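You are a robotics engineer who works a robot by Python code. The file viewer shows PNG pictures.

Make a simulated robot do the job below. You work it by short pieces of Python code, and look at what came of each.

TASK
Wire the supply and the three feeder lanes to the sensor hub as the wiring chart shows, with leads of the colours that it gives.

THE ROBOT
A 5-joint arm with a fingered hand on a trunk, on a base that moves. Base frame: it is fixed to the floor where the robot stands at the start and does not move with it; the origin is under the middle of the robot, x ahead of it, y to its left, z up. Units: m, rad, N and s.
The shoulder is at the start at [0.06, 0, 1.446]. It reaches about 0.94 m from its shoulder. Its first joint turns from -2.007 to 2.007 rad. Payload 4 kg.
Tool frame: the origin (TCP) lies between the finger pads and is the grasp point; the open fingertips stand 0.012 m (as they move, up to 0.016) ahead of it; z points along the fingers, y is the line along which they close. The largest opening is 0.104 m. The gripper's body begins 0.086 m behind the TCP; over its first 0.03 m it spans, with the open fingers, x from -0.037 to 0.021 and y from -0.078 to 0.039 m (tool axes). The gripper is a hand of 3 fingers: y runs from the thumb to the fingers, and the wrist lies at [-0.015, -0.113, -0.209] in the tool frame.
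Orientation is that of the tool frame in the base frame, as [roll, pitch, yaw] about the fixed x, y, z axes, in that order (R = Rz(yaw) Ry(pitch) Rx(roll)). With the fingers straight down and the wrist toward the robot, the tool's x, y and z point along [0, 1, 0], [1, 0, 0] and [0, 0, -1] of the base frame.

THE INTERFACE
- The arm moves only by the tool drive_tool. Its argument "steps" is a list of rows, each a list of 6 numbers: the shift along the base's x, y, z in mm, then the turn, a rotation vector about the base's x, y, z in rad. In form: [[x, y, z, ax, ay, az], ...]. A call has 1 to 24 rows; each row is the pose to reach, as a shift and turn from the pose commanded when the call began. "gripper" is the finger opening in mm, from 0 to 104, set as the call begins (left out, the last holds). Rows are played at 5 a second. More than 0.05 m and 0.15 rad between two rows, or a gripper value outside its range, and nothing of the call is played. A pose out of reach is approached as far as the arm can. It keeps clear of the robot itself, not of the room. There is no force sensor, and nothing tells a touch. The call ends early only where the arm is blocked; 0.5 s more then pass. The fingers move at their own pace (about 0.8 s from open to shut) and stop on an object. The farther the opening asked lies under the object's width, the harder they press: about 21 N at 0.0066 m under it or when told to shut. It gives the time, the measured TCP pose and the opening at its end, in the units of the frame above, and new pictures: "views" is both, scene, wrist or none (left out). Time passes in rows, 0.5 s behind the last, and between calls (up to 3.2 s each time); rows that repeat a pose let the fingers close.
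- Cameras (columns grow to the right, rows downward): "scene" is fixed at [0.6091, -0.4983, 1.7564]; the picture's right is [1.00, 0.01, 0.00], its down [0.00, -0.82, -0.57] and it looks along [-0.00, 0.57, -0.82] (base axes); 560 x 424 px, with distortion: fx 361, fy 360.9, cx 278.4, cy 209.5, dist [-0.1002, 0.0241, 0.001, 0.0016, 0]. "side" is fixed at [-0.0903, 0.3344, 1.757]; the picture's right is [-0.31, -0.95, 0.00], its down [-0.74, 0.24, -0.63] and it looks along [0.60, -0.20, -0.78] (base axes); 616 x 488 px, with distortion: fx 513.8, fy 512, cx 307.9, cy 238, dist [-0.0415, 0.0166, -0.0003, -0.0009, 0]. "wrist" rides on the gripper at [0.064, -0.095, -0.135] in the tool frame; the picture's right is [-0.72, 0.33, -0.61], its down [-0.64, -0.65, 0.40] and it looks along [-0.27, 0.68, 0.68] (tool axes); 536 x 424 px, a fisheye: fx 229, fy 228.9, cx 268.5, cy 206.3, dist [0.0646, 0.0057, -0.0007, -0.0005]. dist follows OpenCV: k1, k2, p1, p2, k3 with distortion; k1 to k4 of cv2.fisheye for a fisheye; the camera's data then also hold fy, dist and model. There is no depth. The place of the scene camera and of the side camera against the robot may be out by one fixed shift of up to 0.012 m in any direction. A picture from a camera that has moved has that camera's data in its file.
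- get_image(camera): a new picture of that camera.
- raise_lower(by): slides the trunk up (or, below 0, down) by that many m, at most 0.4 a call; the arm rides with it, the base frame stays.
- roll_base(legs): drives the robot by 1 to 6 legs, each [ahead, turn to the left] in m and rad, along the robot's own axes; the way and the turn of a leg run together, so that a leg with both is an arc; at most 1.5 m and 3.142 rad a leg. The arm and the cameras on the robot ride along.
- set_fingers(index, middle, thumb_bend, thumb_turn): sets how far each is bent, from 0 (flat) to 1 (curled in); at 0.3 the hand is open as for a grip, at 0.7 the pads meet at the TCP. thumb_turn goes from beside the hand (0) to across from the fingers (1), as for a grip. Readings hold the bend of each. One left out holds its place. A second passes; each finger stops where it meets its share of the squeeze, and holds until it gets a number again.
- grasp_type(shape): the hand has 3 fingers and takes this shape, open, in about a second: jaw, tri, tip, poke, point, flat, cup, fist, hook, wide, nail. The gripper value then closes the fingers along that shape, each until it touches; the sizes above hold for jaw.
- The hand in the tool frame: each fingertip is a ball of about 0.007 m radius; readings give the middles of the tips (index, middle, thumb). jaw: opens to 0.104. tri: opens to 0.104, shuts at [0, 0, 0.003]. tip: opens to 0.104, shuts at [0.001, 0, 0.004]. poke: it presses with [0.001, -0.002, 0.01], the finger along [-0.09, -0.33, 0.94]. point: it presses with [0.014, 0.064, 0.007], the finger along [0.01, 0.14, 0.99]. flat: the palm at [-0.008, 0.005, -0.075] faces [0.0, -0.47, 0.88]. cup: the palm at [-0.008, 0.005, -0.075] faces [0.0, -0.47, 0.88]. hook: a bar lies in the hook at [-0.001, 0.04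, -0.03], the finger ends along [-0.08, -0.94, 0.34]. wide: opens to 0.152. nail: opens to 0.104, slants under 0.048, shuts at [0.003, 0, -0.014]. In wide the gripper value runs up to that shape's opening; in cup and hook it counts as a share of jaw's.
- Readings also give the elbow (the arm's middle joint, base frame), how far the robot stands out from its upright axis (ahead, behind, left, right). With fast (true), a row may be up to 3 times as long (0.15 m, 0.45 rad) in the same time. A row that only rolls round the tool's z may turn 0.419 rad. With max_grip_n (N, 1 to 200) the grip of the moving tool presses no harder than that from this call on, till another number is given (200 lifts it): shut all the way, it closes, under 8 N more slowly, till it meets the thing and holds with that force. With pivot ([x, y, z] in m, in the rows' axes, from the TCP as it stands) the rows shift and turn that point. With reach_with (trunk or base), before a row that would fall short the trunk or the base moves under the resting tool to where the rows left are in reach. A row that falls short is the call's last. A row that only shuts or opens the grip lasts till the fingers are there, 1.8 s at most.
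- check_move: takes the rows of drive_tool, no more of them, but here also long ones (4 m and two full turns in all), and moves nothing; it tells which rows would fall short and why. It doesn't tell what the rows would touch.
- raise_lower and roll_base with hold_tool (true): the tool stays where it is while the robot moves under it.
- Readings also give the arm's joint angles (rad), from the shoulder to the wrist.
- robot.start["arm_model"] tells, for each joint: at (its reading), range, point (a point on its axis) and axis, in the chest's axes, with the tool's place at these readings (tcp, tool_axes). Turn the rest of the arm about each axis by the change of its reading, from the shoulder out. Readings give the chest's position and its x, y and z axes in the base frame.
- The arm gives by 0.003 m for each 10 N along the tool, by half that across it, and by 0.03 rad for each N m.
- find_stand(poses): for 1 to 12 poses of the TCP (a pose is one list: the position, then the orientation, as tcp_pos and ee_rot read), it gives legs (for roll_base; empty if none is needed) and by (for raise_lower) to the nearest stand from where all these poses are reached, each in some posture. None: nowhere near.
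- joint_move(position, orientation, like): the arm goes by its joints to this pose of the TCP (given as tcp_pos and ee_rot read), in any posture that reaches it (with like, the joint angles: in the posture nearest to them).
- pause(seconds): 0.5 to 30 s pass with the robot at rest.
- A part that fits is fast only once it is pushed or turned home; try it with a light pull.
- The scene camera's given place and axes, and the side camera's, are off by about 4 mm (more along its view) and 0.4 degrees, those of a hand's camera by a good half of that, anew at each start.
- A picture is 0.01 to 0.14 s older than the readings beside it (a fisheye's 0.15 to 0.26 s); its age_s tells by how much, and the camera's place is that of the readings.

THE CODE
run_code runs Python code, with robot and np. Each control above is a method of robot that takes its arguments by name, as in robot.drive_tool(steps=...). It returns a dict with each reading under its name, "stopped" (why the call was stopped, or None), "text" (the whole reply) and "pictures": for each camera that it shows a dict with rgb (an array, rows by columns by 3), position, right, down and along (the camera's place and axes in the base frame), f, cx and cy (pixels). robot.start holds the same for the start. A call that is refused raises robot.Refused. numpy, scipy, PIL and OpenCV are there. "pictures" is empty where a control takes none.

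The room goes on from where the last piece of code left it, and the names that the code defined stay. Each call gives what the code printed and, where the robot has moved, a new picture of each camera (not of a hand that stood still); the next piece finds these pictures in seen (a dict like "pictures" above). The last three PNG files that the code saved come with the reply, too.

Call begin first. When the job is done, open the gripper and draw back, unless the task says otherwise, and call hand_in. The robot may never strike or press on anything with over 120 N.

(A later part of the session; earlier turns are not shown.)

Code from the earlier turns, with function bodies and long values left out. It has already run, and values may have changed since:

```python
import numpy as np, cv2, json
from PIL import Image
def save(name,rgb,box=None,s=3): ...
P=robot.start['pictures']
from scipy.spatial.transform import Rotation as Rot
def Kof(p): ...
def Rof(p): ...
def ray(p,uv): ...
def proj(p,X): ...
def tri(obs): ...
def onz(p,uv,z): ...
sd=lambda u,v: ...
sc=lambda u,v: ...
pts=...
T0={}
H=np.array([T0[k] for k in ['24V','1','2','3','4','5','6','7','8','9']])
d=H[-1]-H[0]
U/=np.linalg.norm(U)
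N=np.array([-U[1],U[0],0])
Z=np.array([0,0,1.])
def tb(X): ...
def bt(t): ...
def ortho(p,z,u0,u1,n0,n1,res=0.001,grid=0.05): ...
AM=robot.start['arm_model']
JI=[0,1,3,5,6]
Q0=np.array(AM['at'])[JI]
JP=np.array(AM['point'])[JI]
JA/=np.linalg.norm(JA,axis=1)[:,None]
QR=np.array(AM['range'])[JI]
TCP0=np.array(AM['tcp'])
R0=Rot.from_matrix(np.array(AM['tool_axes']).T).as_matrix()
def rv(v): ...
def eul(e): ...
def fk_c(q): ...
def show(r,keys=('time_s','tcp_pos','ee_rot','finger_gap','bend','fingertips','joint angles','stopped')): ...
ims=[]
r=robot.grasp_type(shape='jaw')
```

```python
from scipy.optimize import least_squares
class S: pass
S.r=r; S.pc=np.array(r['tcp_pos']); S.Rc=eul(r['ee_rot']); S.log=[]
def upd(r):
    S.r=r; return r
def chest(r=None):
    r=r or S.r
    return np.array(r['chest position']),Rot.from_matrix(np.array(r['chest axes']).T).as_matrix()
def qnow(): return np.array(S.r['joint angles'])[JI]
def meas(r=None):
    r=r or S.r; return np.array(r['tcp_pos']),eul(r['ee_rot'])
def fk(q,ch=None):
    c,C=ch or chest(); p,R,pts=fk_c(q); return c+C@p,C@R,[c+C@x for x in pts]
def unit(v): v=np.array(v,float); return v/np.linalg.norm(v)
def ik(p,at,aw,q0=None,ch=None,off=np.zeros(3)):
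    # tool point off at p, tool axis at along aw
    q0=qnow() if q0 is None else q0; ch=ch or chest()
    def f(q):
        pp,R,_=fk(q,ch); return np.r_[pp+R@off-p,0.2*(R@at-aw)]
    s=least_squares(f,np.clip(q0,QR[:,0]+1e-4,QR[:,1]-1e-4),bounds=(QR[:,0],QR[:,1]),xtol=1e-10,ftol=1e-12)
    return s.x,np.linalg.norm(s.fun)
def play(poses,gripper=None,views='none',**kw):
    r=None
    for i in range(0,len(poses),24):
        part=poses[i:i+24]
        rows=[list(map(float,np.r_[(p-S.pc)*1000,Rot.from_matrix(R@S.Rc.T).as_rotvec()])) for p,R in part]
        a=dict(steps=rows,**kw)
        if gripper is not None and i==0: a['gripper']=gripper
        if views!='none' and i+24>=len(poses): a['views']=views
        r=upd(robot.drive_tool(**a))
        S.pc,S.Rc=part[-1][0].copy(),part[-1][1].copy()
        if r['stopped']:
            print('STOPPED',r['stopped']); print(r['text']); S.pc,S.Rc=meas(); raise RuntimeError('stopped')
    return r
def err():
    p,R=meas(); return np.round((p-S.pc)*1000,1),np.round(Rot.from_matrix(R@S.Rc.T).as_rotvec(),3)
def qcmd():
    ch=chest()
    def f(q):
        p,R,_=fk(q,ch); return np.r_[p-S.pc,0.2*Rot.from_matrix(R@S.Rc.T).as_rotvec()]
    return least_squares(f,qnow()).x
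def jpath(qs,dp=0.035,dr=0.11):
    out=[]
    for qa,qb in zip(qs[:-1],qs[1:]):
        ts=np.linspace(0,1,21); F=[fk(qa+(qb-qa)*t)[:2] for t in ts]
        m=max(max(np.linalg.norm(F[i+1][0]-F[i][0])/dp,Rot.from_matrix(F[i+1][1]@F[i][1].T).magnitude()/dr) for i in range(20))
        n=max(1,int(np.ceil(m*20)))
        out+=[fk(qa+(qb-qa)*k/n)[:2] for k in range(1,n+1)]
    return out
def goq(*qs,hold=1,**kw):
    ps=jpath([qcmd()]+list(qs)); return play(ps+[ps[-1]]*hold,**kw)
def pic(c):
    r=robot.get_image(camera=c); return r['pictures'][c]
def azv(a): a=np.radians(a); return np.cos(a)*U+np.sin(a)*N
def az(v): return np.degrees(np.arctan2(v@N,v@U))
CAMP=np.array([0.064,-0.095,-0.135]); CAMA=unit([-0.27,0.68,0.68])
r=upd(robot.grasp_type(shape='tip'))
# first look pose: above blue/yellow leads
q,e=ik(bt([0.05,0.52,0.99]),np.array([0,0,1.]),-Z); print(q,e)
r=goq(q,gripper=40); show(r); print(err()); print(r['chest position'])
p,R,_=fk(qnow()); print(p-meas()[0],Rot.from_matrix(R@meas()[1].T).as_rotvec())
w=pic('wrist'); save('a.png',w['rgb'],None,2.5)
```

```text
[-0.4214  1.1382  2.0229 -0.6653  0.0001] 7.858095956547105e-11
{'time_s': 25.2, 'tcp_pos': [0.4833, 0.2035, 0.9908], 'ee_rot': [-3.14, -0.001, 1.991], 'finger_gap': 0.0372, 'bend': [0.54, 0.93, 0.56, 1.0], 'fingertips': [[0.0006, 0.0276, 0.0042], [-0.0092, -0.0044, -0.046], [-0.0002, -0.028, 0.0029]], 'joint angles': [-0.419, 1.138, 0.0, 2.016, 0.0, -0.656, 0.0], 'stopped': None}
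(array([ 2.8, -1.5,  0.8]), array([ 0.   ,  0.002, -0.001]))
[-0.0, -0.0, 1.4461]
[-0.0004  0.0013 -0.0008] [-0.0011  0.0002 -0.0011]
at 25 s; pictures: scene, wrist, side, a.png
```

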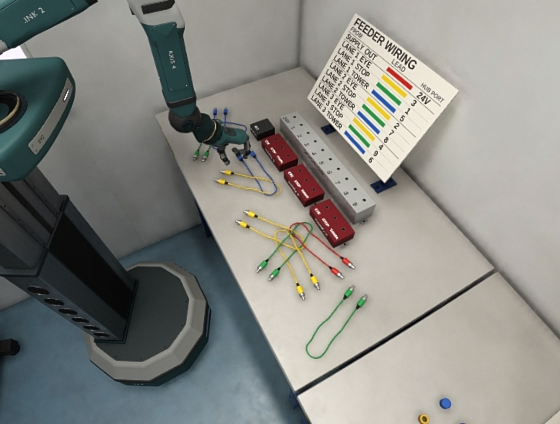

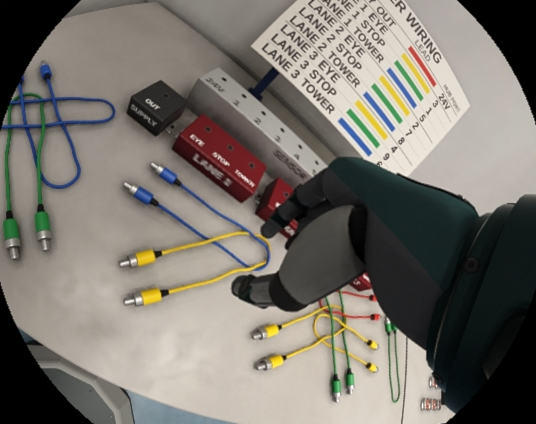

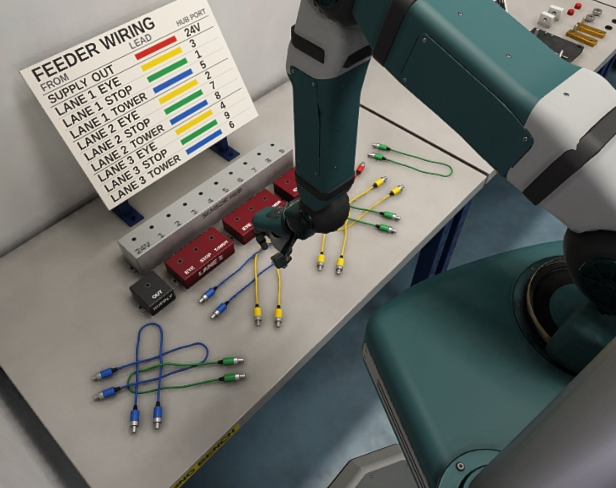

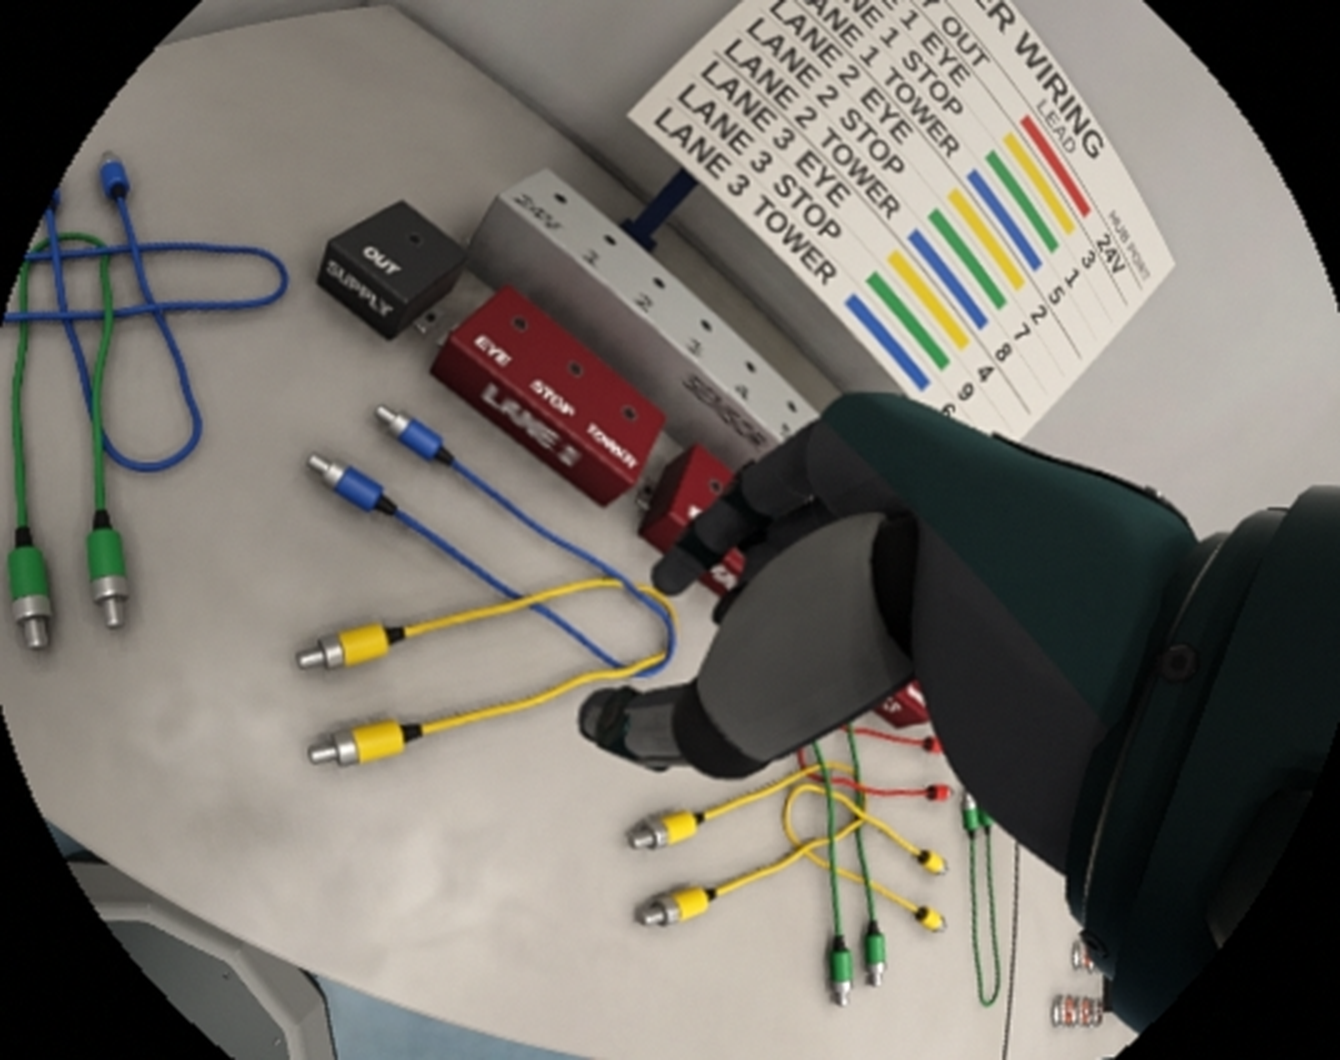

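```python
for k,(a,b) in {'BL':((328,632),(552,344)),'BR':((776,346),(821,638)),'TL':((59,216),(721,46)),'hubFL':((411,772),(456,412)),'hubBL':((352,720),(515,390)),'hubFR':((878,447),(722,748)),'l3FR':((996,503),(646,850)),'l3BR':((936,464),(716,812))}.items():
    X,e=tri([(P['side'],sd(*a)),(P['scene'],sc(*b))]);print(k,tb(X),np.array(e))
print('wall/floor', tb(onz(P['scene'],(0,310),0)),tb(onz(P['scene'],(130,253),0)),tb(onz(P['scene'],(198,226),0)))
print('thing on floor',tb(onz(P['scene'],(10,348),0.03)))
print('table leg',tb(onz(P['scene'],(208,236),0.0)))
print('table corner',tb(onz(P['scene'],(156,115),0.863)),tb(onz(P['scene'],(297,393),0.863)))
print('cams',tb(P['scene']['position']),tb(P['side']['position']))
s2=pic('side'); save('a.png',s2['rgb'],None,2.2)
# repeatability of readings
for i in range(3):
    r=play([(S.pc,S.Rc)]); print(r['tcp_pos'],r['ee_rot'],r['joint angles'],err())
```

```text
BL [-0.103   0.8548  0.9819] [0.0004 0.0004]
BR [0.3145 0.8521 0.9872] [0.0009 0.0009]
TL [-0.104   1.0036  1.241 ] [0.0001 0.0001]
hubFL [-0.119   0.7592  0.9245] [0.0013 0.0013]
hubBL [-0.1206  0.8273  0.9242] [0.0015 0.0015]
hubFR [0.3332 0.7573 0.9245] [0.0022 0.0022]
l3FR [0.3716 0.6631 0.8974] [0.0017 0.0017]
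l3BR [0.3706 0.7291 0.9003] [0.0009 0.0009]
wall/floor [-0.475  -0.7191  0.    ] [-0.4782  0.0069  0.    ] [-0.4639  0.4105  0.    ]
thing on floor [-0.2261 -0.6724  0.03  ]
table leg [-0.374   0.4367  0.    ]
table corner [-0.4201  0.389   0.863 ] [0.6483 0.3872 0.863 ]
cams [0.7291 0.2963 1.7564] [-0.3368  0.0808  1.757 ]
[0.483, 0.2038, 0.9906] [-3.14, -0.001, 1.991] [-0.421, 1.138, 0.0, 2.016, 0.0, -0.656, 0.0] (array([ 2.5, -1.2,  0.6]), array([ 0.   ,  0.002, -0.001]))
[0.483, 0.204, 0.9905] [-3.14, -0.001, 1.991] [-0.421, 1.138, 0.0, 2.016, 0.0, -0.656, 0.0] (array([ 2.5, -1. ,  0.5]), array([ 0.   ,  0.002, -0.001]))
[0.483, 0.2038, 0.9905] [-3.14, -0.001, 1.991] [-0.421, 1.138, 0.0, 2.016, 0.0, -0.656, 0.0] (array([ 2.5, -1.2,  0.5]), array([ 0.   ,  0.002, -0.001]))
at 26 s; pictures: scene, wrist, side, a.png
```

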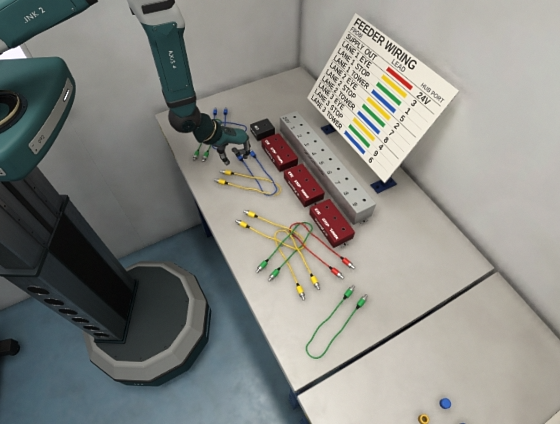

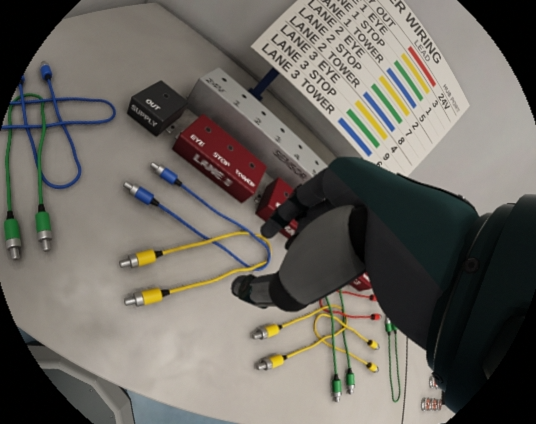

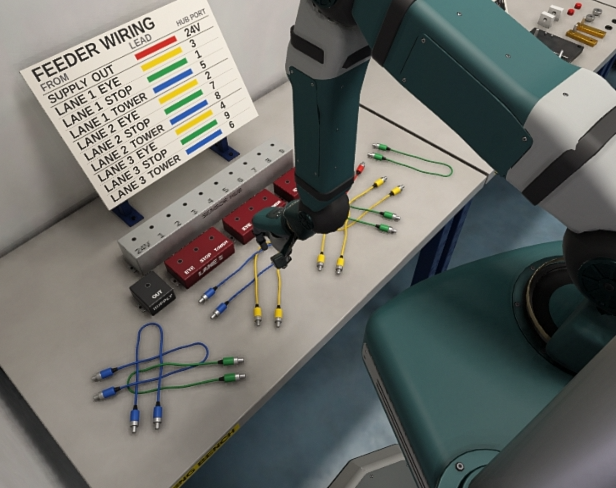

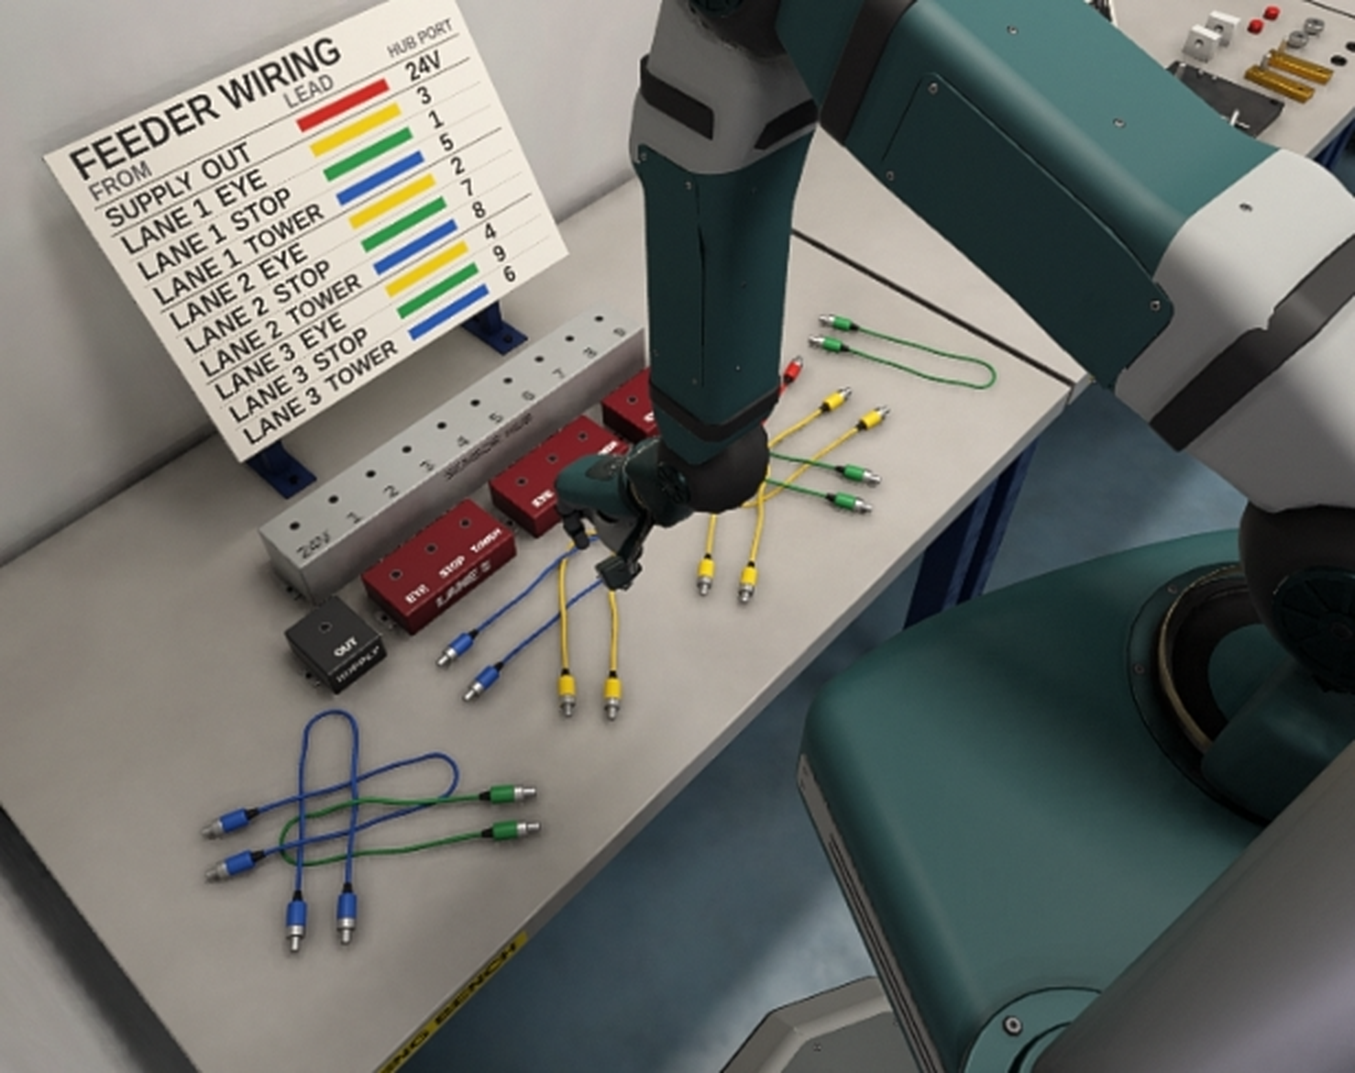

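```python
ZT=0.863
HS=[((0,0.017,0.003),0.008),((0,-0.017,0.003),0.008),((0,0.03,-0.018),0.010),((0,-0.03,-0.02),0.011),((0,0.038,-0.04),0.011),((-0.015,0.025,-0.028),0.011),((-0.009,-0.004,-0.047),0.008),
    ((0.003,-0.04,-0.045),0.015),((0.003,-0.045,-0.075),0.02),((-0.007,0.025,-0.075),0.027),((-0.008,-0.01,-0.10),0.03),((-0.01,-0.045,-0.125),0.035),((-0.015,-0.075,-0.158),0.042),((-0.015,-0.113,-0.209),0.046),((0.066,-0.1,-0.143),0.026)]
HSP=np.array([h[0] for h in HS]);HSR=np.array([h[1] for h in HS])
def sdbox(t,lo,hi):
    lo=np.array(lo);hi=np.array(hi);d=np.maximum(lo-t,t-hi)
    return np.linalg.norm(np.maximum(d,0),axis=-1)+np.minimum(d.max(-1),0)
def envd(t):
    D={}
    D['table']=sdbox(t,(-0.43,0.385,0.83),(2,1.03,ZT))
    D['lanes']=sdbox(t,(-0.17,0.66,0.8),(0.373,0.732,0.899))
    D['hub']=sdbox(t,(-0.121,0.757,0.8),(0.333,0.828,0.928))
    c=t-np.array([0,0.853,0.983]); cc=np.stack([c[:,0],c[:,1]*0.5+c[:,2]*0.866,c[:,1]*0.866-c[:,2]*0.5],-1)
    D['chart']=sdbox(cc,(-0.106,0,0),(0.316,0.305,0.03))
    D['wall']=np.minimum(t[:,0]+0.45,1.03-t[:,1])
    D['bench2']=sdbox(t,(0.68,0.385,0.8),(2,1.03,1.0))
    return D
def spheres(q,ch=None):
    p,R,pts=fk(q,ch)
    X=[p+HSP@R.T];Rr=[HSR]
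    for a,b,ra in [(pts[2],pts[3],0.052),(pts[1],pts[2],0.07)]:
        X.append(np.array([a+(b-a)*t for t in np.linspace(0,0.9,6)]));Rr.append(np.full(6,ra))
    return np.vstack(X),np.concatenate(Rr)
def clear(q,ch=None,skip=0):
    X,Rr=spheres(q,ch); D=envd(tb(X[skip:])); best=(9,'',0)
    for k,d in D.items():
        d=d-Rr[skip:];i=d.argmin()
        if d[i]<best[0]: best=(round(float(d[i]),4),k,int(i+skip))
    return best
AZ0=np.degrees(np.arctan2(U[1],U[0]))
def mkch(u,n,h,z=None):
    z=chest()[0][2] if z is None else z
    return bt([u,n,z]),rv(Z*np.radians(h+AZ0))
def stand():
    c,C=chest(); t=tb(c); return t[0],t[1],az(C[:,0])
def wrap(a): return (a+180)%360-180
def base_plan(u,n,h,q=None,rev=None):
    q=qnow() if q is None else q
    u0,n0,h0=stand(); d=np.hypot(u-u0,n-n0); a=np.degrees(np.arctan2(n-n0,u-u0)); opts=[]
    for sg in ([1,-1] if rev is None else [-1 if rev else 1]):
        h1=h0+wrap(a+(0 if sg>0 else 180)-h0) if d>0.004 else h0; h2=h1+wrap(h-h1)
        sts=[(u0,n0,x) for x in np.linspace(h0,h1,12)]+[(u0+(u-u0)*t,n0+(n-n0)*t,h1) for t in np.linspace(0,1,8)]+[(u,n,x) for x in np.linspace(h1,h2,12)]
        cl=min(clear(q,mkch(*s)) for s in sts)
        legs=[[0,np.radians(h1-h0)],[sg*d if d>0.004 else 0,0],[0,np.radians(h2-h1)]]
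        legs=[[float(x),float(y)] for x,y in legs if abs(x)+abs(y)>0.003]
        opts.append((cl[0]<0.04,abs(h1-h0)+abs(h2-h1),cl,legs))
    opts.sort(key=lambda o:o[:2]); return opts[0][2],opts[0][3]
def base_to(u,n,h,**kw):
    cl,legs=base_plan(u,n,h,**kw); print('base',cl,np.round(legs,3).tolist())
    assert cl[0]>0.035
    if not legs: return
    c0,C0=chest(); pl=C0.T@(S.pc-c0); Rl=C0.T@S.Rc
    r=upd(robot.roll_base(legs=legs))
    c,C=chest(); S.pc=c+C@pl; S.Rc=C@Rl
    print('stand',np.round(stand(),3),r['stopped'],err()); return r
q,e=ik(bt([0.12,0.42,1.08]),np.array([0,0,1.]),-Z); print(q,e,clear(q))
r=goq(q); print(err())
r=base_to(0.42,0.07,122); print(r['text'])
```

```text
[-0.2155  0.8372  2.4441 -0.7855  0.0001] 7.999062995104846e-11 (0.206, 'table', 0)
(array([ 1. , -0.3, -1.7]), array([-0.003,  0.005,  0.003]))
base (0.0681, 'bench2', 0) [[0.0, -0.908], [0.426, 0.0], [0.0, 1.966]]
stand [  0.427   0.062 121.661] None (array([-0.1,  1.9, -0. ]), array([-0.008, -0.001,  0.003]))
time_s: 37.3
tcp_pos: [0.3877, 0.074, 1.0806]
ee_rot: [-3.135, 0.003, 2.841]
finger_gap: 0.0372
shape: tip
bend: [0.54, 0.93, 0.56, 1.0]
fingertips: [[0.0006, 0.0276, 0.0042], [-0.0092, -0.0044, -0.046], [-0.0002, -0.028, 0.0029]]
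joint angles: [-0.215, 0.834, 0.0, 2.438, 0.0, -0.77, -0.005]
elbow: [0.3704, -0.0267, 1.6488]
trunk travel left (down, up): [-0.959, 0.031]
robot x, y, heading: [0.2616, -0.344, 1.05]
stands out: [0.477, 0.286, 0.326, 0.326]
chest position: [0.2591, -0.345, 1.4466]
chest axes: [[0.4961, 0.8683, 0.0], [-0.8683, 0.4961, -0.0002], [-0.0002, 0.0001, 1.0]]
at 37 s; pictures: scene, wrist, side
```

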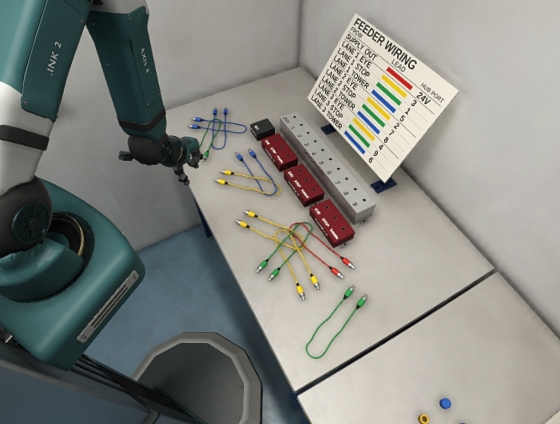

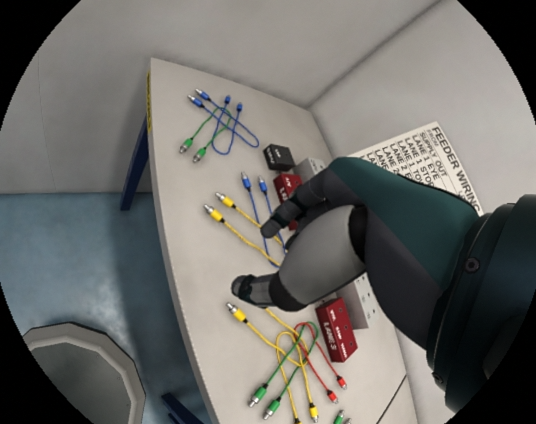

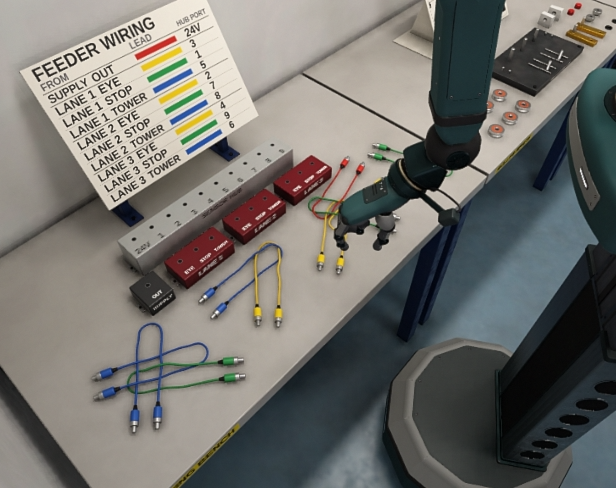

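```python
def atv(th,s=1): th=np.radians(th); return np.array([s*np.sin(th),0,np.cos(th)])
def iks(p,at,aw,ch=None,off=np.zeros(3)):
    ch=ch or chest(); out=[]
    l=ch[1].T@(p-ch[0]); y0=-np.arctan2(l[1],l[0]-0.06)
    for w in (-0.8,1.0):
        for ro in (-2.3,-0.8,0.8,2.3):
            q,e=ik(p,at,aw,np.array([y0,1.4,1.2,w,ro]),ch,off)
            if e<1e-4 and not any(np.abs(q-o).max()<0.01 for o in out): out.append(q)
    return out
def desc(q,ch=None):
    p,R,pts=fk(q,ch); ch=ch or chest()
    return 'q=%s psi=%.0f zaz=%.0f yaz=%.0f clr=%s'%(np.round(q,2),az(ch[1][:,0])-np.degrees(q[0]),az(R[:,2]),az(R[:,1]),clear(q,ch,2))
def trunk(by):
    r=upd(robot.raise_lower(by=by)); S.pc=S.pc+Z*by; print('trunk',r['chest position'],err()); return r
for u,n,z,th in [(0.128,0.79,1.0,45),(0.145,0.7,0.97,45),(0.3,0.79,1.0,45),(0.0,0.7,0.97,45)]:
    for q in iks(bt([u,n,z]),atv(th),-Z,mkch(*stand(),1.35)): print(u,n,desc(q,mkch(*stand(),1.35)))
```

```text
0.128 0.79 q=[ 0.15  1.2   1.38 -0.41 -1.03] psi=113 zaz=67 yaz=157 clr=(0.0594, 'chart', 2)
0.145 0.7 q=[ 0.11  1.14  1.71 -0.68 -1.03] psi=115 zaz=68 yaz=158 clr=(0.0696, 'hub', 2)
0.3 0.79 q=[ 0.38  1.12  1.58 -0.53 -1.03] psi=100 zaz=53 yaz=143 clr=(0.0527, 'chart', 2)
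0.0 0.7 q=[-0.07  1.24  1.42 -0.49 -1.03] psi=126 zaz=79 yaz=169 clr=(0.0737, 'lanes', 2)
at 37 s; pictures: none, as the robot has not moved
```

```python
def pathclear(qa,qb,ch=None,skip=0): return min(clear(qa+(qb-qa)*t,ch,skip) for t in np.linspace(0,1,15))
def safe_goq(q,m=0.02,**kw):
    c=pathclear(qcmd(),q); 
    assert c[0]>m,c
    return goq(q,**kw)
def snap(tag=None,cams=('wrist',)):
    upd(robot.pause(seconds=0.5))
    o={c:pic(c) for c in cams}; o['r']=S.r; o['pc']=S.pc.copy(); o['Rc']=S.Rc.copy(); o['tag']=tag
    S.log.append(o); return o
q=iks(bt([0.145,0.7,1.08]),atv(45),-Z)[0]; safe_goq(q); print(err())
trunk(-0.09)
CAL=[]
for u,n,z,th in [(0.145,0.7,0.97,45),(0.0,0.70,0.97,45),(0.0,0.78,0.99,50),(0.13,0.78,0.99,40),(0.25,0.78,0.99,50),(0.36,0.76,0.99,35),(0.3,0.69,0.96,45),(0.2,0.72,1.04,15),(0.05,0.68,1.02,20)]:
    qq=iks(bt([u,n,z]),atv(th),-Z)
    if not qq: print('no',u,n); continue
    safe_goq(qq[0]); o=snap('cal',('wrist','side','scene')); CAL.append(o)
    p,R,_=fk(qnow())
    print(u,n,err(),np.round((p-S.pc)*1000,1),S.r['chest position'])
save('a.png',np.vstack([np.hstack([CAL[i*3+j]['wrist']['rgb'] for j in range(3)]) for i in range(len(CAL)//3)]),None,1)
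```

```text
(array([-0.2,  3.4, -1.6]), array([-0.01 , -0.003,  0.006]))
trunk [0.259, -0.343, 1.3563] (array([2.4, 3. , 0.5]), array([-0.006, -0.001,  0.007]))
0.145 0.7 (array([ 1.8,  3.4, -1. ]), array([-0.007, -0.001,  0.007])) [ 2.6  4.6 -0.6] [0.259, -0.3429, 1.3563]
0.0 0.7 (array([ 0.7,  4.5, -0.3]), array([-0.006,  0.003,  0.004])) [ 1.6  4.1 -0.8] [0.2591, -0.3429, 1.3563]
0.0 0.78 (array([ 1.9,  4.2, -1.8]), array([-0.003, -0.003,  0.004])) [ 0.9  5.2 -2.6] [0.2589, -0.3429, 1.3563]
0.13 0.78 (array([ 0.7,  1.9, -1.8]), array([-0.002, -0.002,  0.005])) [ 1.5  3.3 -1.5] [0.259, -0.3429, 1.3563]
0.25 0.78 (array([ 0.6,  4.2, -0.5]), array([-0.002,  0.001,  0.006])) [ 1.1  5.  -0.6] [0.2591, -0.343, 1.3563]
0.36 0.76 (array([ 0.9,  3.9, -0.7]), array([-0.002, -0.001,  0.005])) [ 0.9  4.5 -1.4] [0.259, -0.3428, 1.3563]
0.3 0.69 (array([1.3, 3.4, 0.2]), array([-0.001,  0.003,  0.003])) [ 0.3  3.7 -0. ] [0.259, -0.3428, 1.3563]
0.2 0.72 (array([ 2.6,  2.5, -2.1]), array([-0.005, -0.   ,  0.005])) [ 2.5  4.1 -3.1] [0.259, -0.3429, 1.3563]
0.05 0.68 (array([ 3.3,  3.2, -3.2]), array([-0.004, -0.003,  0.002])) [ 2.8  4.9 -2.3] [0.259, -0.3429, 1.3563]
at 58 s; pictures: scene, wrist, side, a.png
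```

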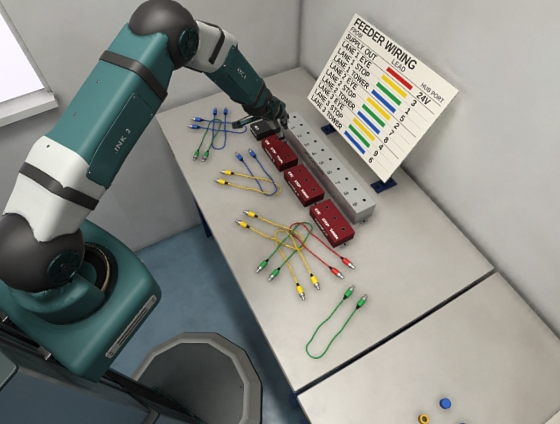

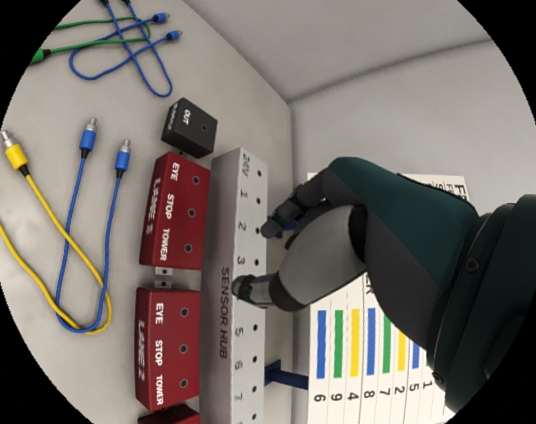

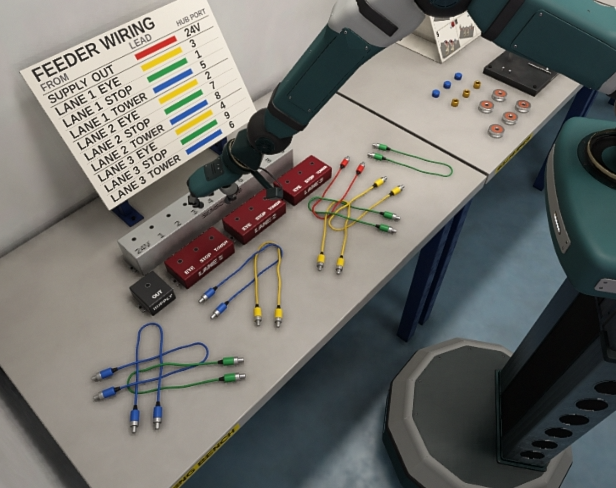

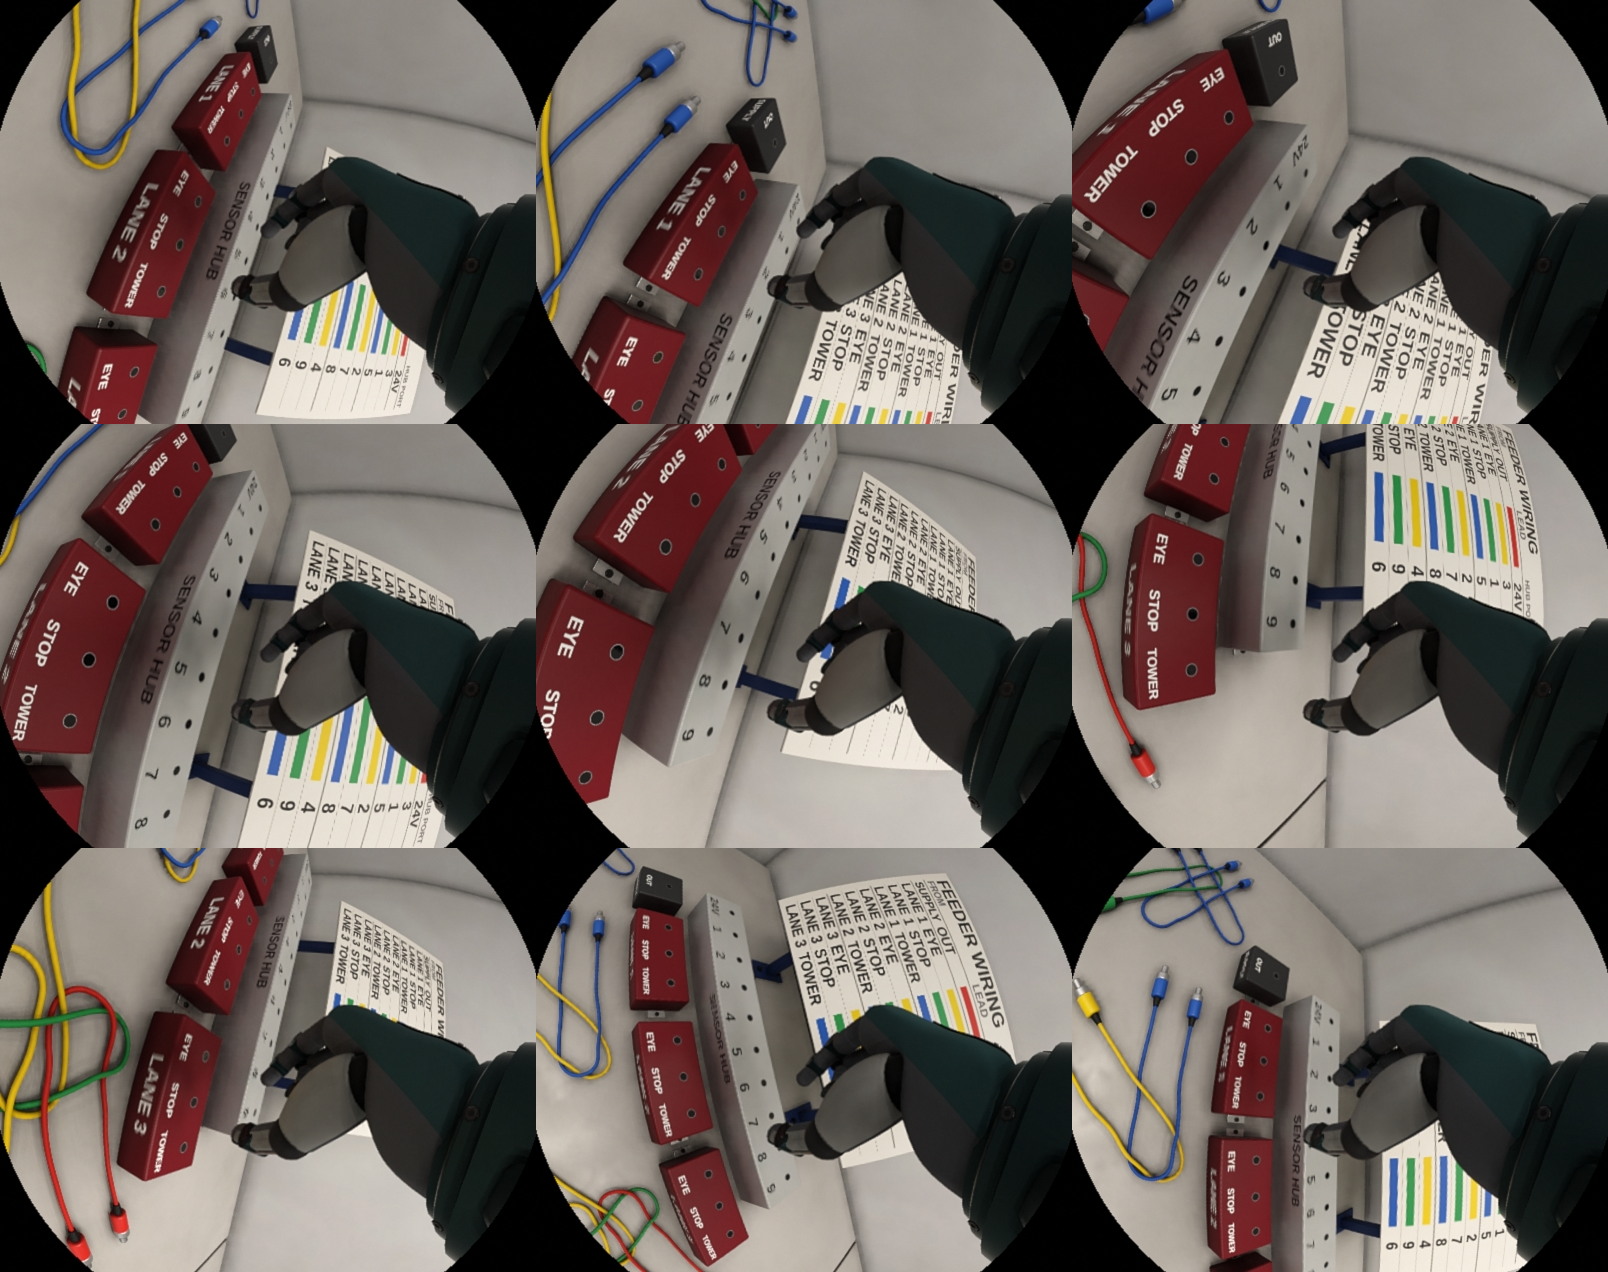

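```python
HN=['24V']+[str(i) for i in range(1,10)]; LN=['S','1E','1S','1T','2E','2S','2T','3E','3S','3T']
SK={k:T0[k].copy() for k in HN+LN}
for k in HN: SK[k][2]=0.928
for k in LN: SK[k][2]=0.8985
def patch(p,X,h=0.012,res=0.00025):
    n=int(h/res); g=np.arange(-n,n+1)*res; uu,nn=np.meshgrid(g,-g)
    Y=X+uu[...,None]*U+nn[...,None]*N
    uv=proj(p,Y.reshape(-1,3)).reshape(uu.shape+(2,)).astype(np.float32)
    return cv2.remap(p['rgb'],uv[...,0],uv[...,1],cv2.INTER_CUBIC)
rows=[]
for o in CAL:
    rows.append(np.hstack([patch(o['wrist'],SK[k],0.012,0.0003) for k in HN+LN]))
Image.fromarray(np.vstack(rows)).save('a.png')
save('b.png',np.hstack([CAL[1]['wrist']['rgb'][20:160,80:200],CAL[5]['wrist']['rgb'][260:400,10:130],CAL[2]['wrist']['rgb'][130:270,40:160]]),None,4)
```

```text
at 58 s; pictures: a.png, b.png
```

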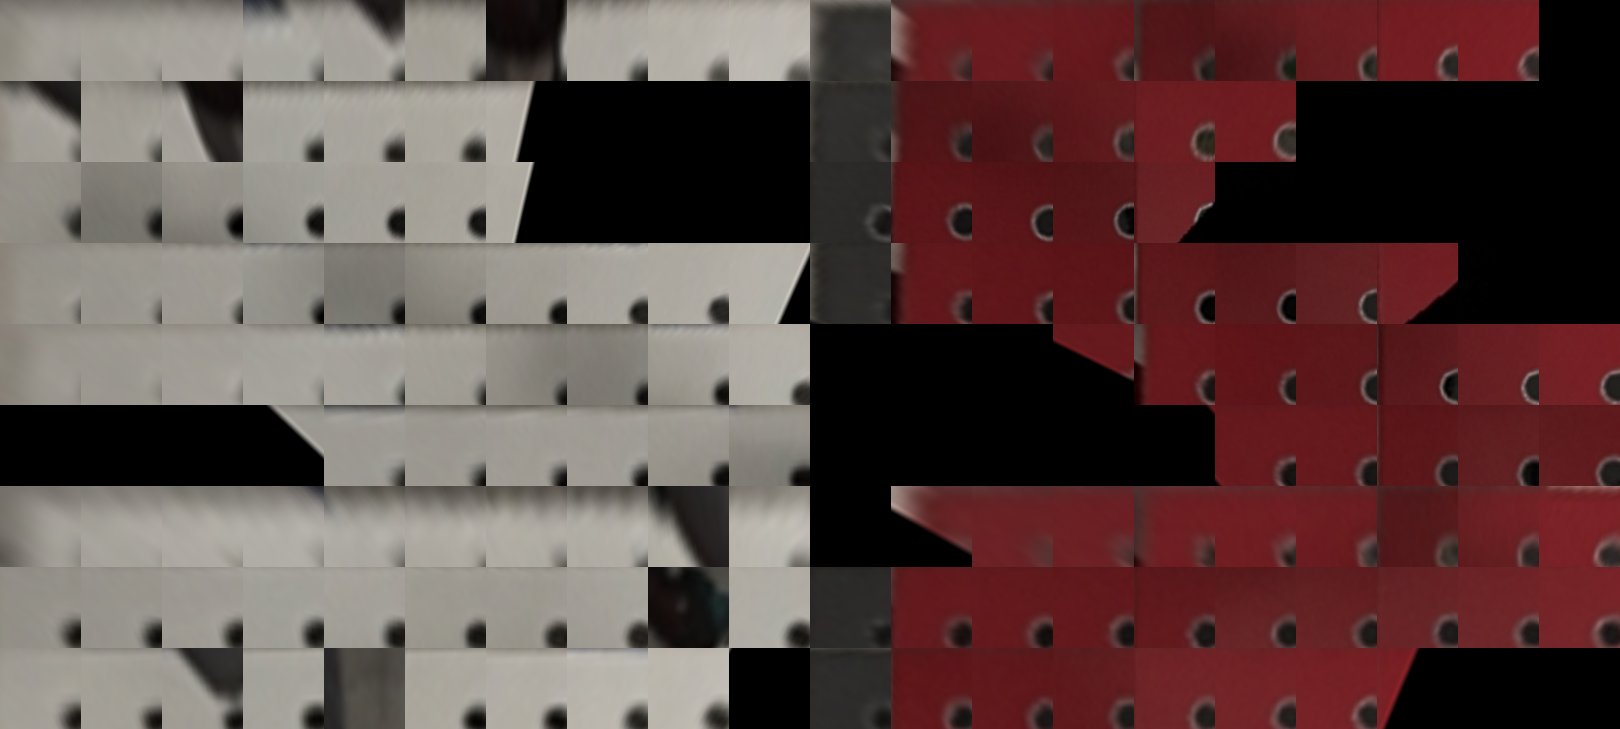

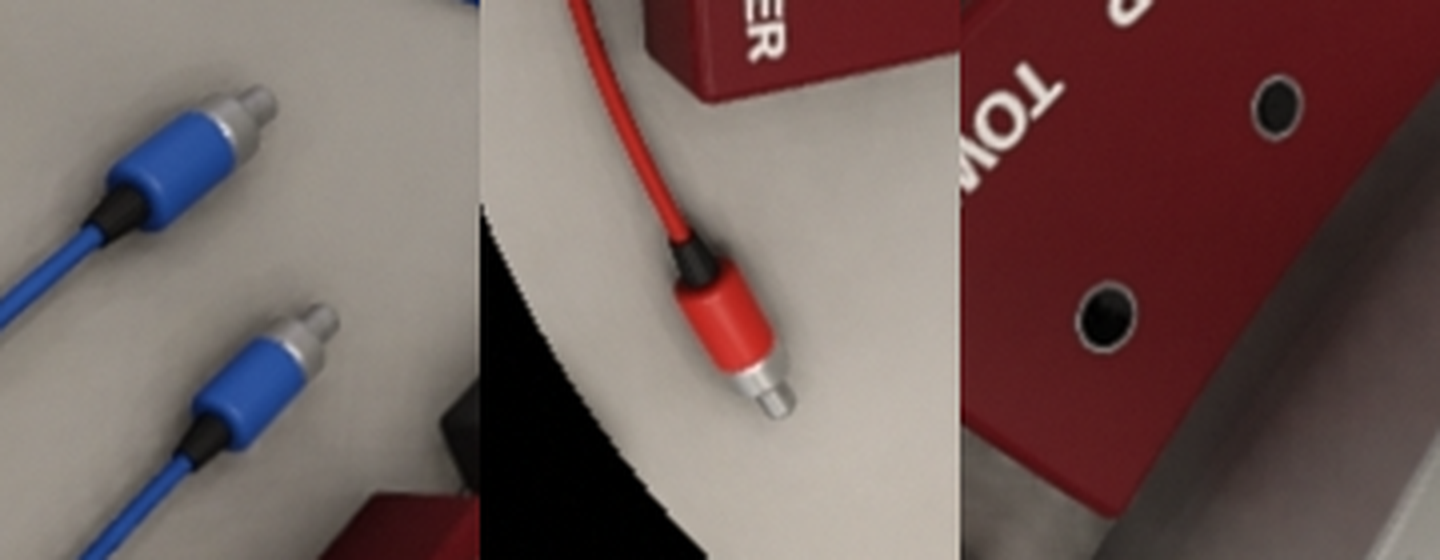

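```python
for k in SK: SK[k]=SK[k]+0.0115*U-0.008*N
from scipy import ndimage as ndi
_m=np.zeros((424,536),np.uint8)
cv2.fillPoly(_m,[np.array([(536,185),(470,205),(425,176),(345,150),(318,160),(285,192),(255,222),(258,245),(274,245),(272,268),(240,268),(226,283),(232,303),(285,317),(320,305),(365,280),(380,315),(422,355),(430,410),(450,424),(536,424)])],1)
HANDM=_m
def hole(p,k,X=None,rng=0.006,mask=None):
    X=SK[k] if X is None else X; res=0.00025;h=0.016
    uv=proj(p,X); Hh,W=p['rgb'].shape[:2]
    d=X-p['position']; dist=np.linalg.norm(d); el=-d[2]/dist
    if not(8<uv[0]<W-8 and 8<uv[1]<Hh-8) or el<0.2 or d@p['along']<0: return None
    if p['model']=='fisheye':
        if (HANDM if mask is None else mask)[int(uv[1]),int(uv[0])] or np.hypot(uv[0]-p['cx'],uv[1]-p['cy'])>250: return None
    im=patch(p,X,h,res).astype(float); n=im.shape[0]//2
    if k in HN or k=='S': f=-im.mean(2); rad=0.0042 if k!='S' else 0.0037
    else: f=-(im[...,0]-im[...,1]); rad=0.005
    m=int(0.0085/res); g=np.arange(-m,m+1)*res; rr=np.hypot(*np.meshgrid(g,g))
    blur=0.5*dist/p['f']/np.sqrt(el)
    t=1/(1+np.exp((rr-rad)/(0.6*blur+1e-4)))
    if k=='S': t=t-1.0*np.exp(-((rr-0.0047)/(blur+4e-4))**2)*0.6
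    c=cv2.matchTemplate(f.astype(np.float32),t.astype(np.float32),cv2.TM_CCOEFF_NORMED)
    c0=c.shape[0]//2; yy,xx=np.mgrid[:c.shape[0],:c.shape[1]]; cm=np.where(np.hypot(yy-c0,xx-c0)*res<rng,c,-1)
    y,x=np.unravel_index(cm.argmax(),c.shape)
    if np.hypot(y-c0,x-c0)*res>rng-2*res: return None
    dx=0.5*(c[y,x-1]-c[y,x+1])/(c[y,x-1]-2*c[y,x]+c[y,x+1]); dy=0.5*(c[y-1,x]-c[y+1,x])/(c[y-1,x]-2*c[y,x]+c[y+1,x])
    Y=X+(x+dx-c0)*res*U-(y+dy-c0)*res*N
    return proj(p,Y),float(c[y,x]),el,dist
OBS=[]
for i,o in enumerate(CAL):
    s=''
    for k in HN+LN:
        h=hole(o['wrist'],k,rng=0.007)
        if h and h[1]>0.7 and h[2]>0.25: OBS.append((i,k,h[0])); s+=' %s:%.2f'%(k,h[1])
    print(i,s)
def rigid(par):
    u0,n0,zh,zl,ang,sh,sl,dl,ul,gap,us=par
    Uu=np.cos(ang)*U+np.sin(ang)*N; Nn=np.cos(ang)*N-np.sin(ang)*U; O=bt([u0,n0,0]); D={}
    for j,k in enumerate(HN): D[k]=O+Uu*sh*(j-4.5)+Z*zh
    for j,k in enumerate(LN[1:]): D[k]=O+Uu*(ul+gap*(j//3-1)+sl*(j%3-1))-Nn*dl+Z*zl
    D['S']=O+Uu*us-Nn*dl+Z*zl
    return D
par0=np.array([0.117,0.794,0.928,0.8985,0,0.0448,0.0425,0.094,0.04,0.159,-0.2435])
def campose(p,he,dp=np.zeros(6)):
    Rc=Rof(p); q=dict(p); 
    pos=p['position']+Rc@he[:3]+dp[:3]; Rn=rv(dp[3:])@Rc@rv(he[3:6])
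    q['position']=pos;q['right'],q['down'],q['along']=Rn.T
    return q
def baf(x):
    D=rigid(x[:11]); he=x[11:17]; dps=x[17:].reshape(-1,6)
    cs=[campose(o['wrist'],he,dps[i]) for i,o in enumerate(CAL)]
    res=[(proj(cs[i],D[k])-uv)/0.25 for i,k,uv in OBS]
    return np.r_[np.concatenate(res),he[:3]/0.003,he[3:]/0.005,(dps/np.array([.0008]*3+[.002]*3)).ravel()]
sol=least_squares(baf,np.r_[par0,np.zeros(6+6*len(CAL))],loss='soft_l1',x_scale=0.001)
x=sol.x; print(x[:11].round(5),x[11:17]); print(x[17:].reshape(-1,6)*1000)
rr=baf(x)[:2*len(OBS)].reshape(-1,2)*0.25; print('rms px',np.sqrt((rr**2).mean()),np.abs(rr).max())
print('sd',np.sqrt(np.diag(np.linalg.inv(sol.jac.T@sol.jac)))[:17]*1000)
```

```text
0  2:0.96 3:0.97 5:0.99 7:0.99 8:0.99 9:0.99 1E:0.94 1S:0.96 1T:0.96 2E:0.97 2S:0.97 2T:0.98 3E:0.98
1  1:0.98 3:0.99 4:0.99 5:0.99 S:0.81 1E:0.97 1S:0.98 1T:0.98 2E:0.98
2  24V:0.97 1:0.99 2:0.98 3:0.99 4:0.99 5:1.00 S:0.81 1E:0.98 1S:0.98 1T:0.99
3  24V:0.98 1:0.99 2:0.99 3:0.98 4:0.99 5:0.98 6:0.99 7:1.00 8:1.00 S:0.91 1E:0.98 1S:0.98 1T:0.98 2E:0.99 2S:0.99 2T:0.99
4  2:0.98 3:0.99 4:0.99 5:0.99 6:0.99 7:0.99 8:0.99 9:1.00 2E:0.98 2S:0.98 2T:0.99 3E:0.99 3S:0.99
5  4:0.99 5:0.99 6:0.99 7:0.99 8:0.99 9:0.99 2S:0.98 2T:0.98 3E:0.99 3S:0.99 3T:0.98
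6  6:0.97 7:0.97 9:0.97 1S:0.86 1T:0.91 2E:0.96 2S:0.96 2T:0.97 3E:0.97 3S:0.96 3T:0.97
7  24V:0.99 1:0.99 2:0.99 3:0.99 4:0.99 5:0.99 6:0.99 7:1.00 9:0.99 S:0.94 1E:0.98 1S:0.98 1T:0.98 2E:0.98 2S:0.98 2T:0.98 3E:0.98 3S:0.98 3T:0.98
8  24V:0.99 1:0.99 3:0.99 5:0.99 6:0.99 7:0.99 S:0.94 1E:0.97 1S:0.98 1T:0.98 2E:0.98 2S:0.98 2T:0.98
[ 0.1155  0.7963  0.9289  0.9002 -0.0037  0.0448  0.0428  0.0945  0.0399  0.1594 -0.2442] [ 0.0025 -0.0014  0.0002 -0.0032  0.0019  0.001 ]
[[ 0.5519  0.5498 -0.1577  0.5968 -0.3577 -0.2595]
 [-0.6044 -0.5125  0.2583  0.1778  0.0033 -0.3922]
 [ 0.0789 -0.1209 -1.0325 -0.078  -0.1721  0.2146]
 [-0.2504  0.1537  0.2168  0.6741 -0.17    0.0735]
 [-0.5352  0.0432  0.1492  0.2823 -0.2124  0.2275]
 [ 0.3137 -0.1456  0.0827 -0.114   0.2448 -0.1175]
 [ 0.191  -0.4779  0.3446 -0.7132 -0.2422 -0.1023]
 [-0.3641  0.0908  0.0881  0.0011  1.1272  0.4132]
 [ 0.6134  0.4132 -0.3248  0.0338  0.0255 -0.2475]]
rms px 0.04928729392087603 0.24260679056496315
sd [2.0861 1.7756 2.3126 2.37   2.6378 0.1536 0.1489 0.3649 0.162  0.5281 0.8648 1.6861 1.4985 2.0799 2.4429 2.5744 1.5043]
at 58 s; pictures: none, as the robot has not moved
```

```python
PAR=x[:11].copy(); HE=x[11:17].copy(); SK=rigid(PAR)
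# nominal camera mount from readings
Ms=[];Ps=[]
for o in CAL:
    p,R=meas(o['r']); Ms.append(R.T@Rof(o['wrist'])); Ps.append(R.T@(o['wrist']['position']-p))
RC=Rot.from_matrix(Ms).mean().as_matrix(); PC=np.mean(Ps,0); print(PC,np.std(Ps,0),RC)
def wcam(p,R,base=None):
    c=dict(base or CAL[0]['wrist']); c['position']=p+R@PC; c['right'],c['down'],c['along']=(R@RC).T; return c
def nvis(q):
    p,R,_=fk(q); c=wcam(p,R); X=np.array([SK[k] for k in SK]); uv=proj(c,X); d=X-c['position']; ds=np.linalg.norm(d,axis=1)
    ok=(uv[:,0]>15)&(uv[:,0]<520)&(uv[:,1]>15)&(uv[:,1]<410)&(np.hypot(uv[:,0]-268,uv[:,1]-206)<240)&(-d[:,2]/ds>0.35)
    ok[ok]&=HANDM[uv[ok,1].astype(int),uv[ok,0].astype(int)]==0
    return (ok/ds**1.0).sum()
rng=np.random.default_rng(0); views=[]
for ro,pitch in [(0,1.0),(1.0,0.6),(2.0,1.2),(2.9,1.7),(1.0,1.9),(-0.8,1.9),(-2.0,1.5),(-2.8,1.0),(-1.8,0.4)]:
    best=(0,None)
    for t in range(900):
        q=np.array([rng.uniform(-0.2,0.6),rng.uniform(0.7,1.6),rng.uniform(0.6,2.2),0,ro]); q[3]=Q0[3]+(pitch-0.925)-(q[1]-Q0[1])-(q[2]-Q0[2])
        if abs(q[3])>1.9: continue
        p=fk(q)[0]
        if p[2]<0.99 or p[2]>1.12: continue
        if clear(q)[0]<0.05: continue
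        v=nvis(q)
        if v>best[0]: best=(v,q)
    print(ro,pitch,best[0],None if best[1] is None else (desc(best[1]),tb(fk(best[1])[0])))
    if best[1] is not None and best[0]>15: views.append(best[1])
qq=[qcmd()]+views
for a,b in zip(qq[:-1],qq[1:]): print(pathclear(a,b))
```

```text
[ 0.0645 -0.0954 -0.1361] [0.0004 0.0006 0.0006] [[-0.7193 -0.6408 -0.2682]
 [ 0.3264 -0.6526  0.6838]
 [-0.6133  0.4044  0.6785]]
0 1.0 58.19516167357723 ("q=[0.31 1.01 1.5  0.06 0.  ] psi=104 zaz=-76 yaz=104 clr=(0.092, 'chart', 2)", array([0.2269, 0.738 , 1.0248]))
1.0 0.6 50.64615066513515 ("q=[ 0.25  1.05  1.53 -0.4   1.  ] psi=107 zaz=154 yaz=65 clr=(0.0752, 'chart', 2)", array([0.1401, 0.7951, 1.0774]))
2.0 1.2 63.551821857067814 ("q=[0.05 1.01 1.62 0.14 2.  ] psi=119 zaz=165 yaz=21 clr=(0.0873, 'lanes', 2)", array([0.071 , 0.6506, 1.0049]))
2.9 1.7 71.21103533067864 ("q=[0.04 1.22 1.08 0.97 2.9 ] psi=119 zaz=136 yaz=-48 clr=(0.0877, 'lanes', 2)", array([0.0897, 0.6644, 0.9937]))
1.0 1.9 52.65753515805181 ("q=[0.28 1.31 0.93 1.23 1.  ] psi=106 zaz=-116 yaz=33 clr=(0.0789, 'lanes', 2)", array([0.2059, 0.6402, 0.9975]))
-0.8 1.9 42.454958442036045 ("q=[ 0.12  1.44  0.7   1.33 -0.8 ] psi=115 zaz=-32 yaz=175 clr=(0.0764, 'lanes', 2)", array([0.1768, 0.62  , 0.991 ]))
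-2.0 1.5 49.81203336522189 ("q=[-0.05  0.91  1.76  0.41 -2.  ] psi=124 zaz=64 yaz=-124 clr=(0.1249, 'table', 2)", array([0.1403, 0.5522, 1.0026]))
-2.8 1.0 52.492261119956 ("q=[-0.01  0.95  1.86 -0.24 -2.8 ] psi=122 zaz=110 yaz=-99 clr=(0.1004, 'lanes', 2)", array([0.0969, 0.6362, 1.0174]))
-1.8 0.4 59.49597708338352 ("q=[ 0.24  1.21  1.57 -0.81 -1.8 ] psi=108 zaz=71 yaz=166 clr=(0.0643, 'chart', 2)", array([0.2136, 0.7972, 1.026 ]))
(0.0838, 'hub', 0)
(0.074, 'chart', 0)
(0.0742, 'chart', 0)
(0.0696, 'lanes', 0)
(0.0714, 'lanes', 0)
(0.0754, 'lanes', 2)
(0.0764, 'lanes', 2)
(0.0945, 'lanes', 0)
(0.0525, 'chart', 0)
at 58 s; pictures: none, as the robot has not moved
```

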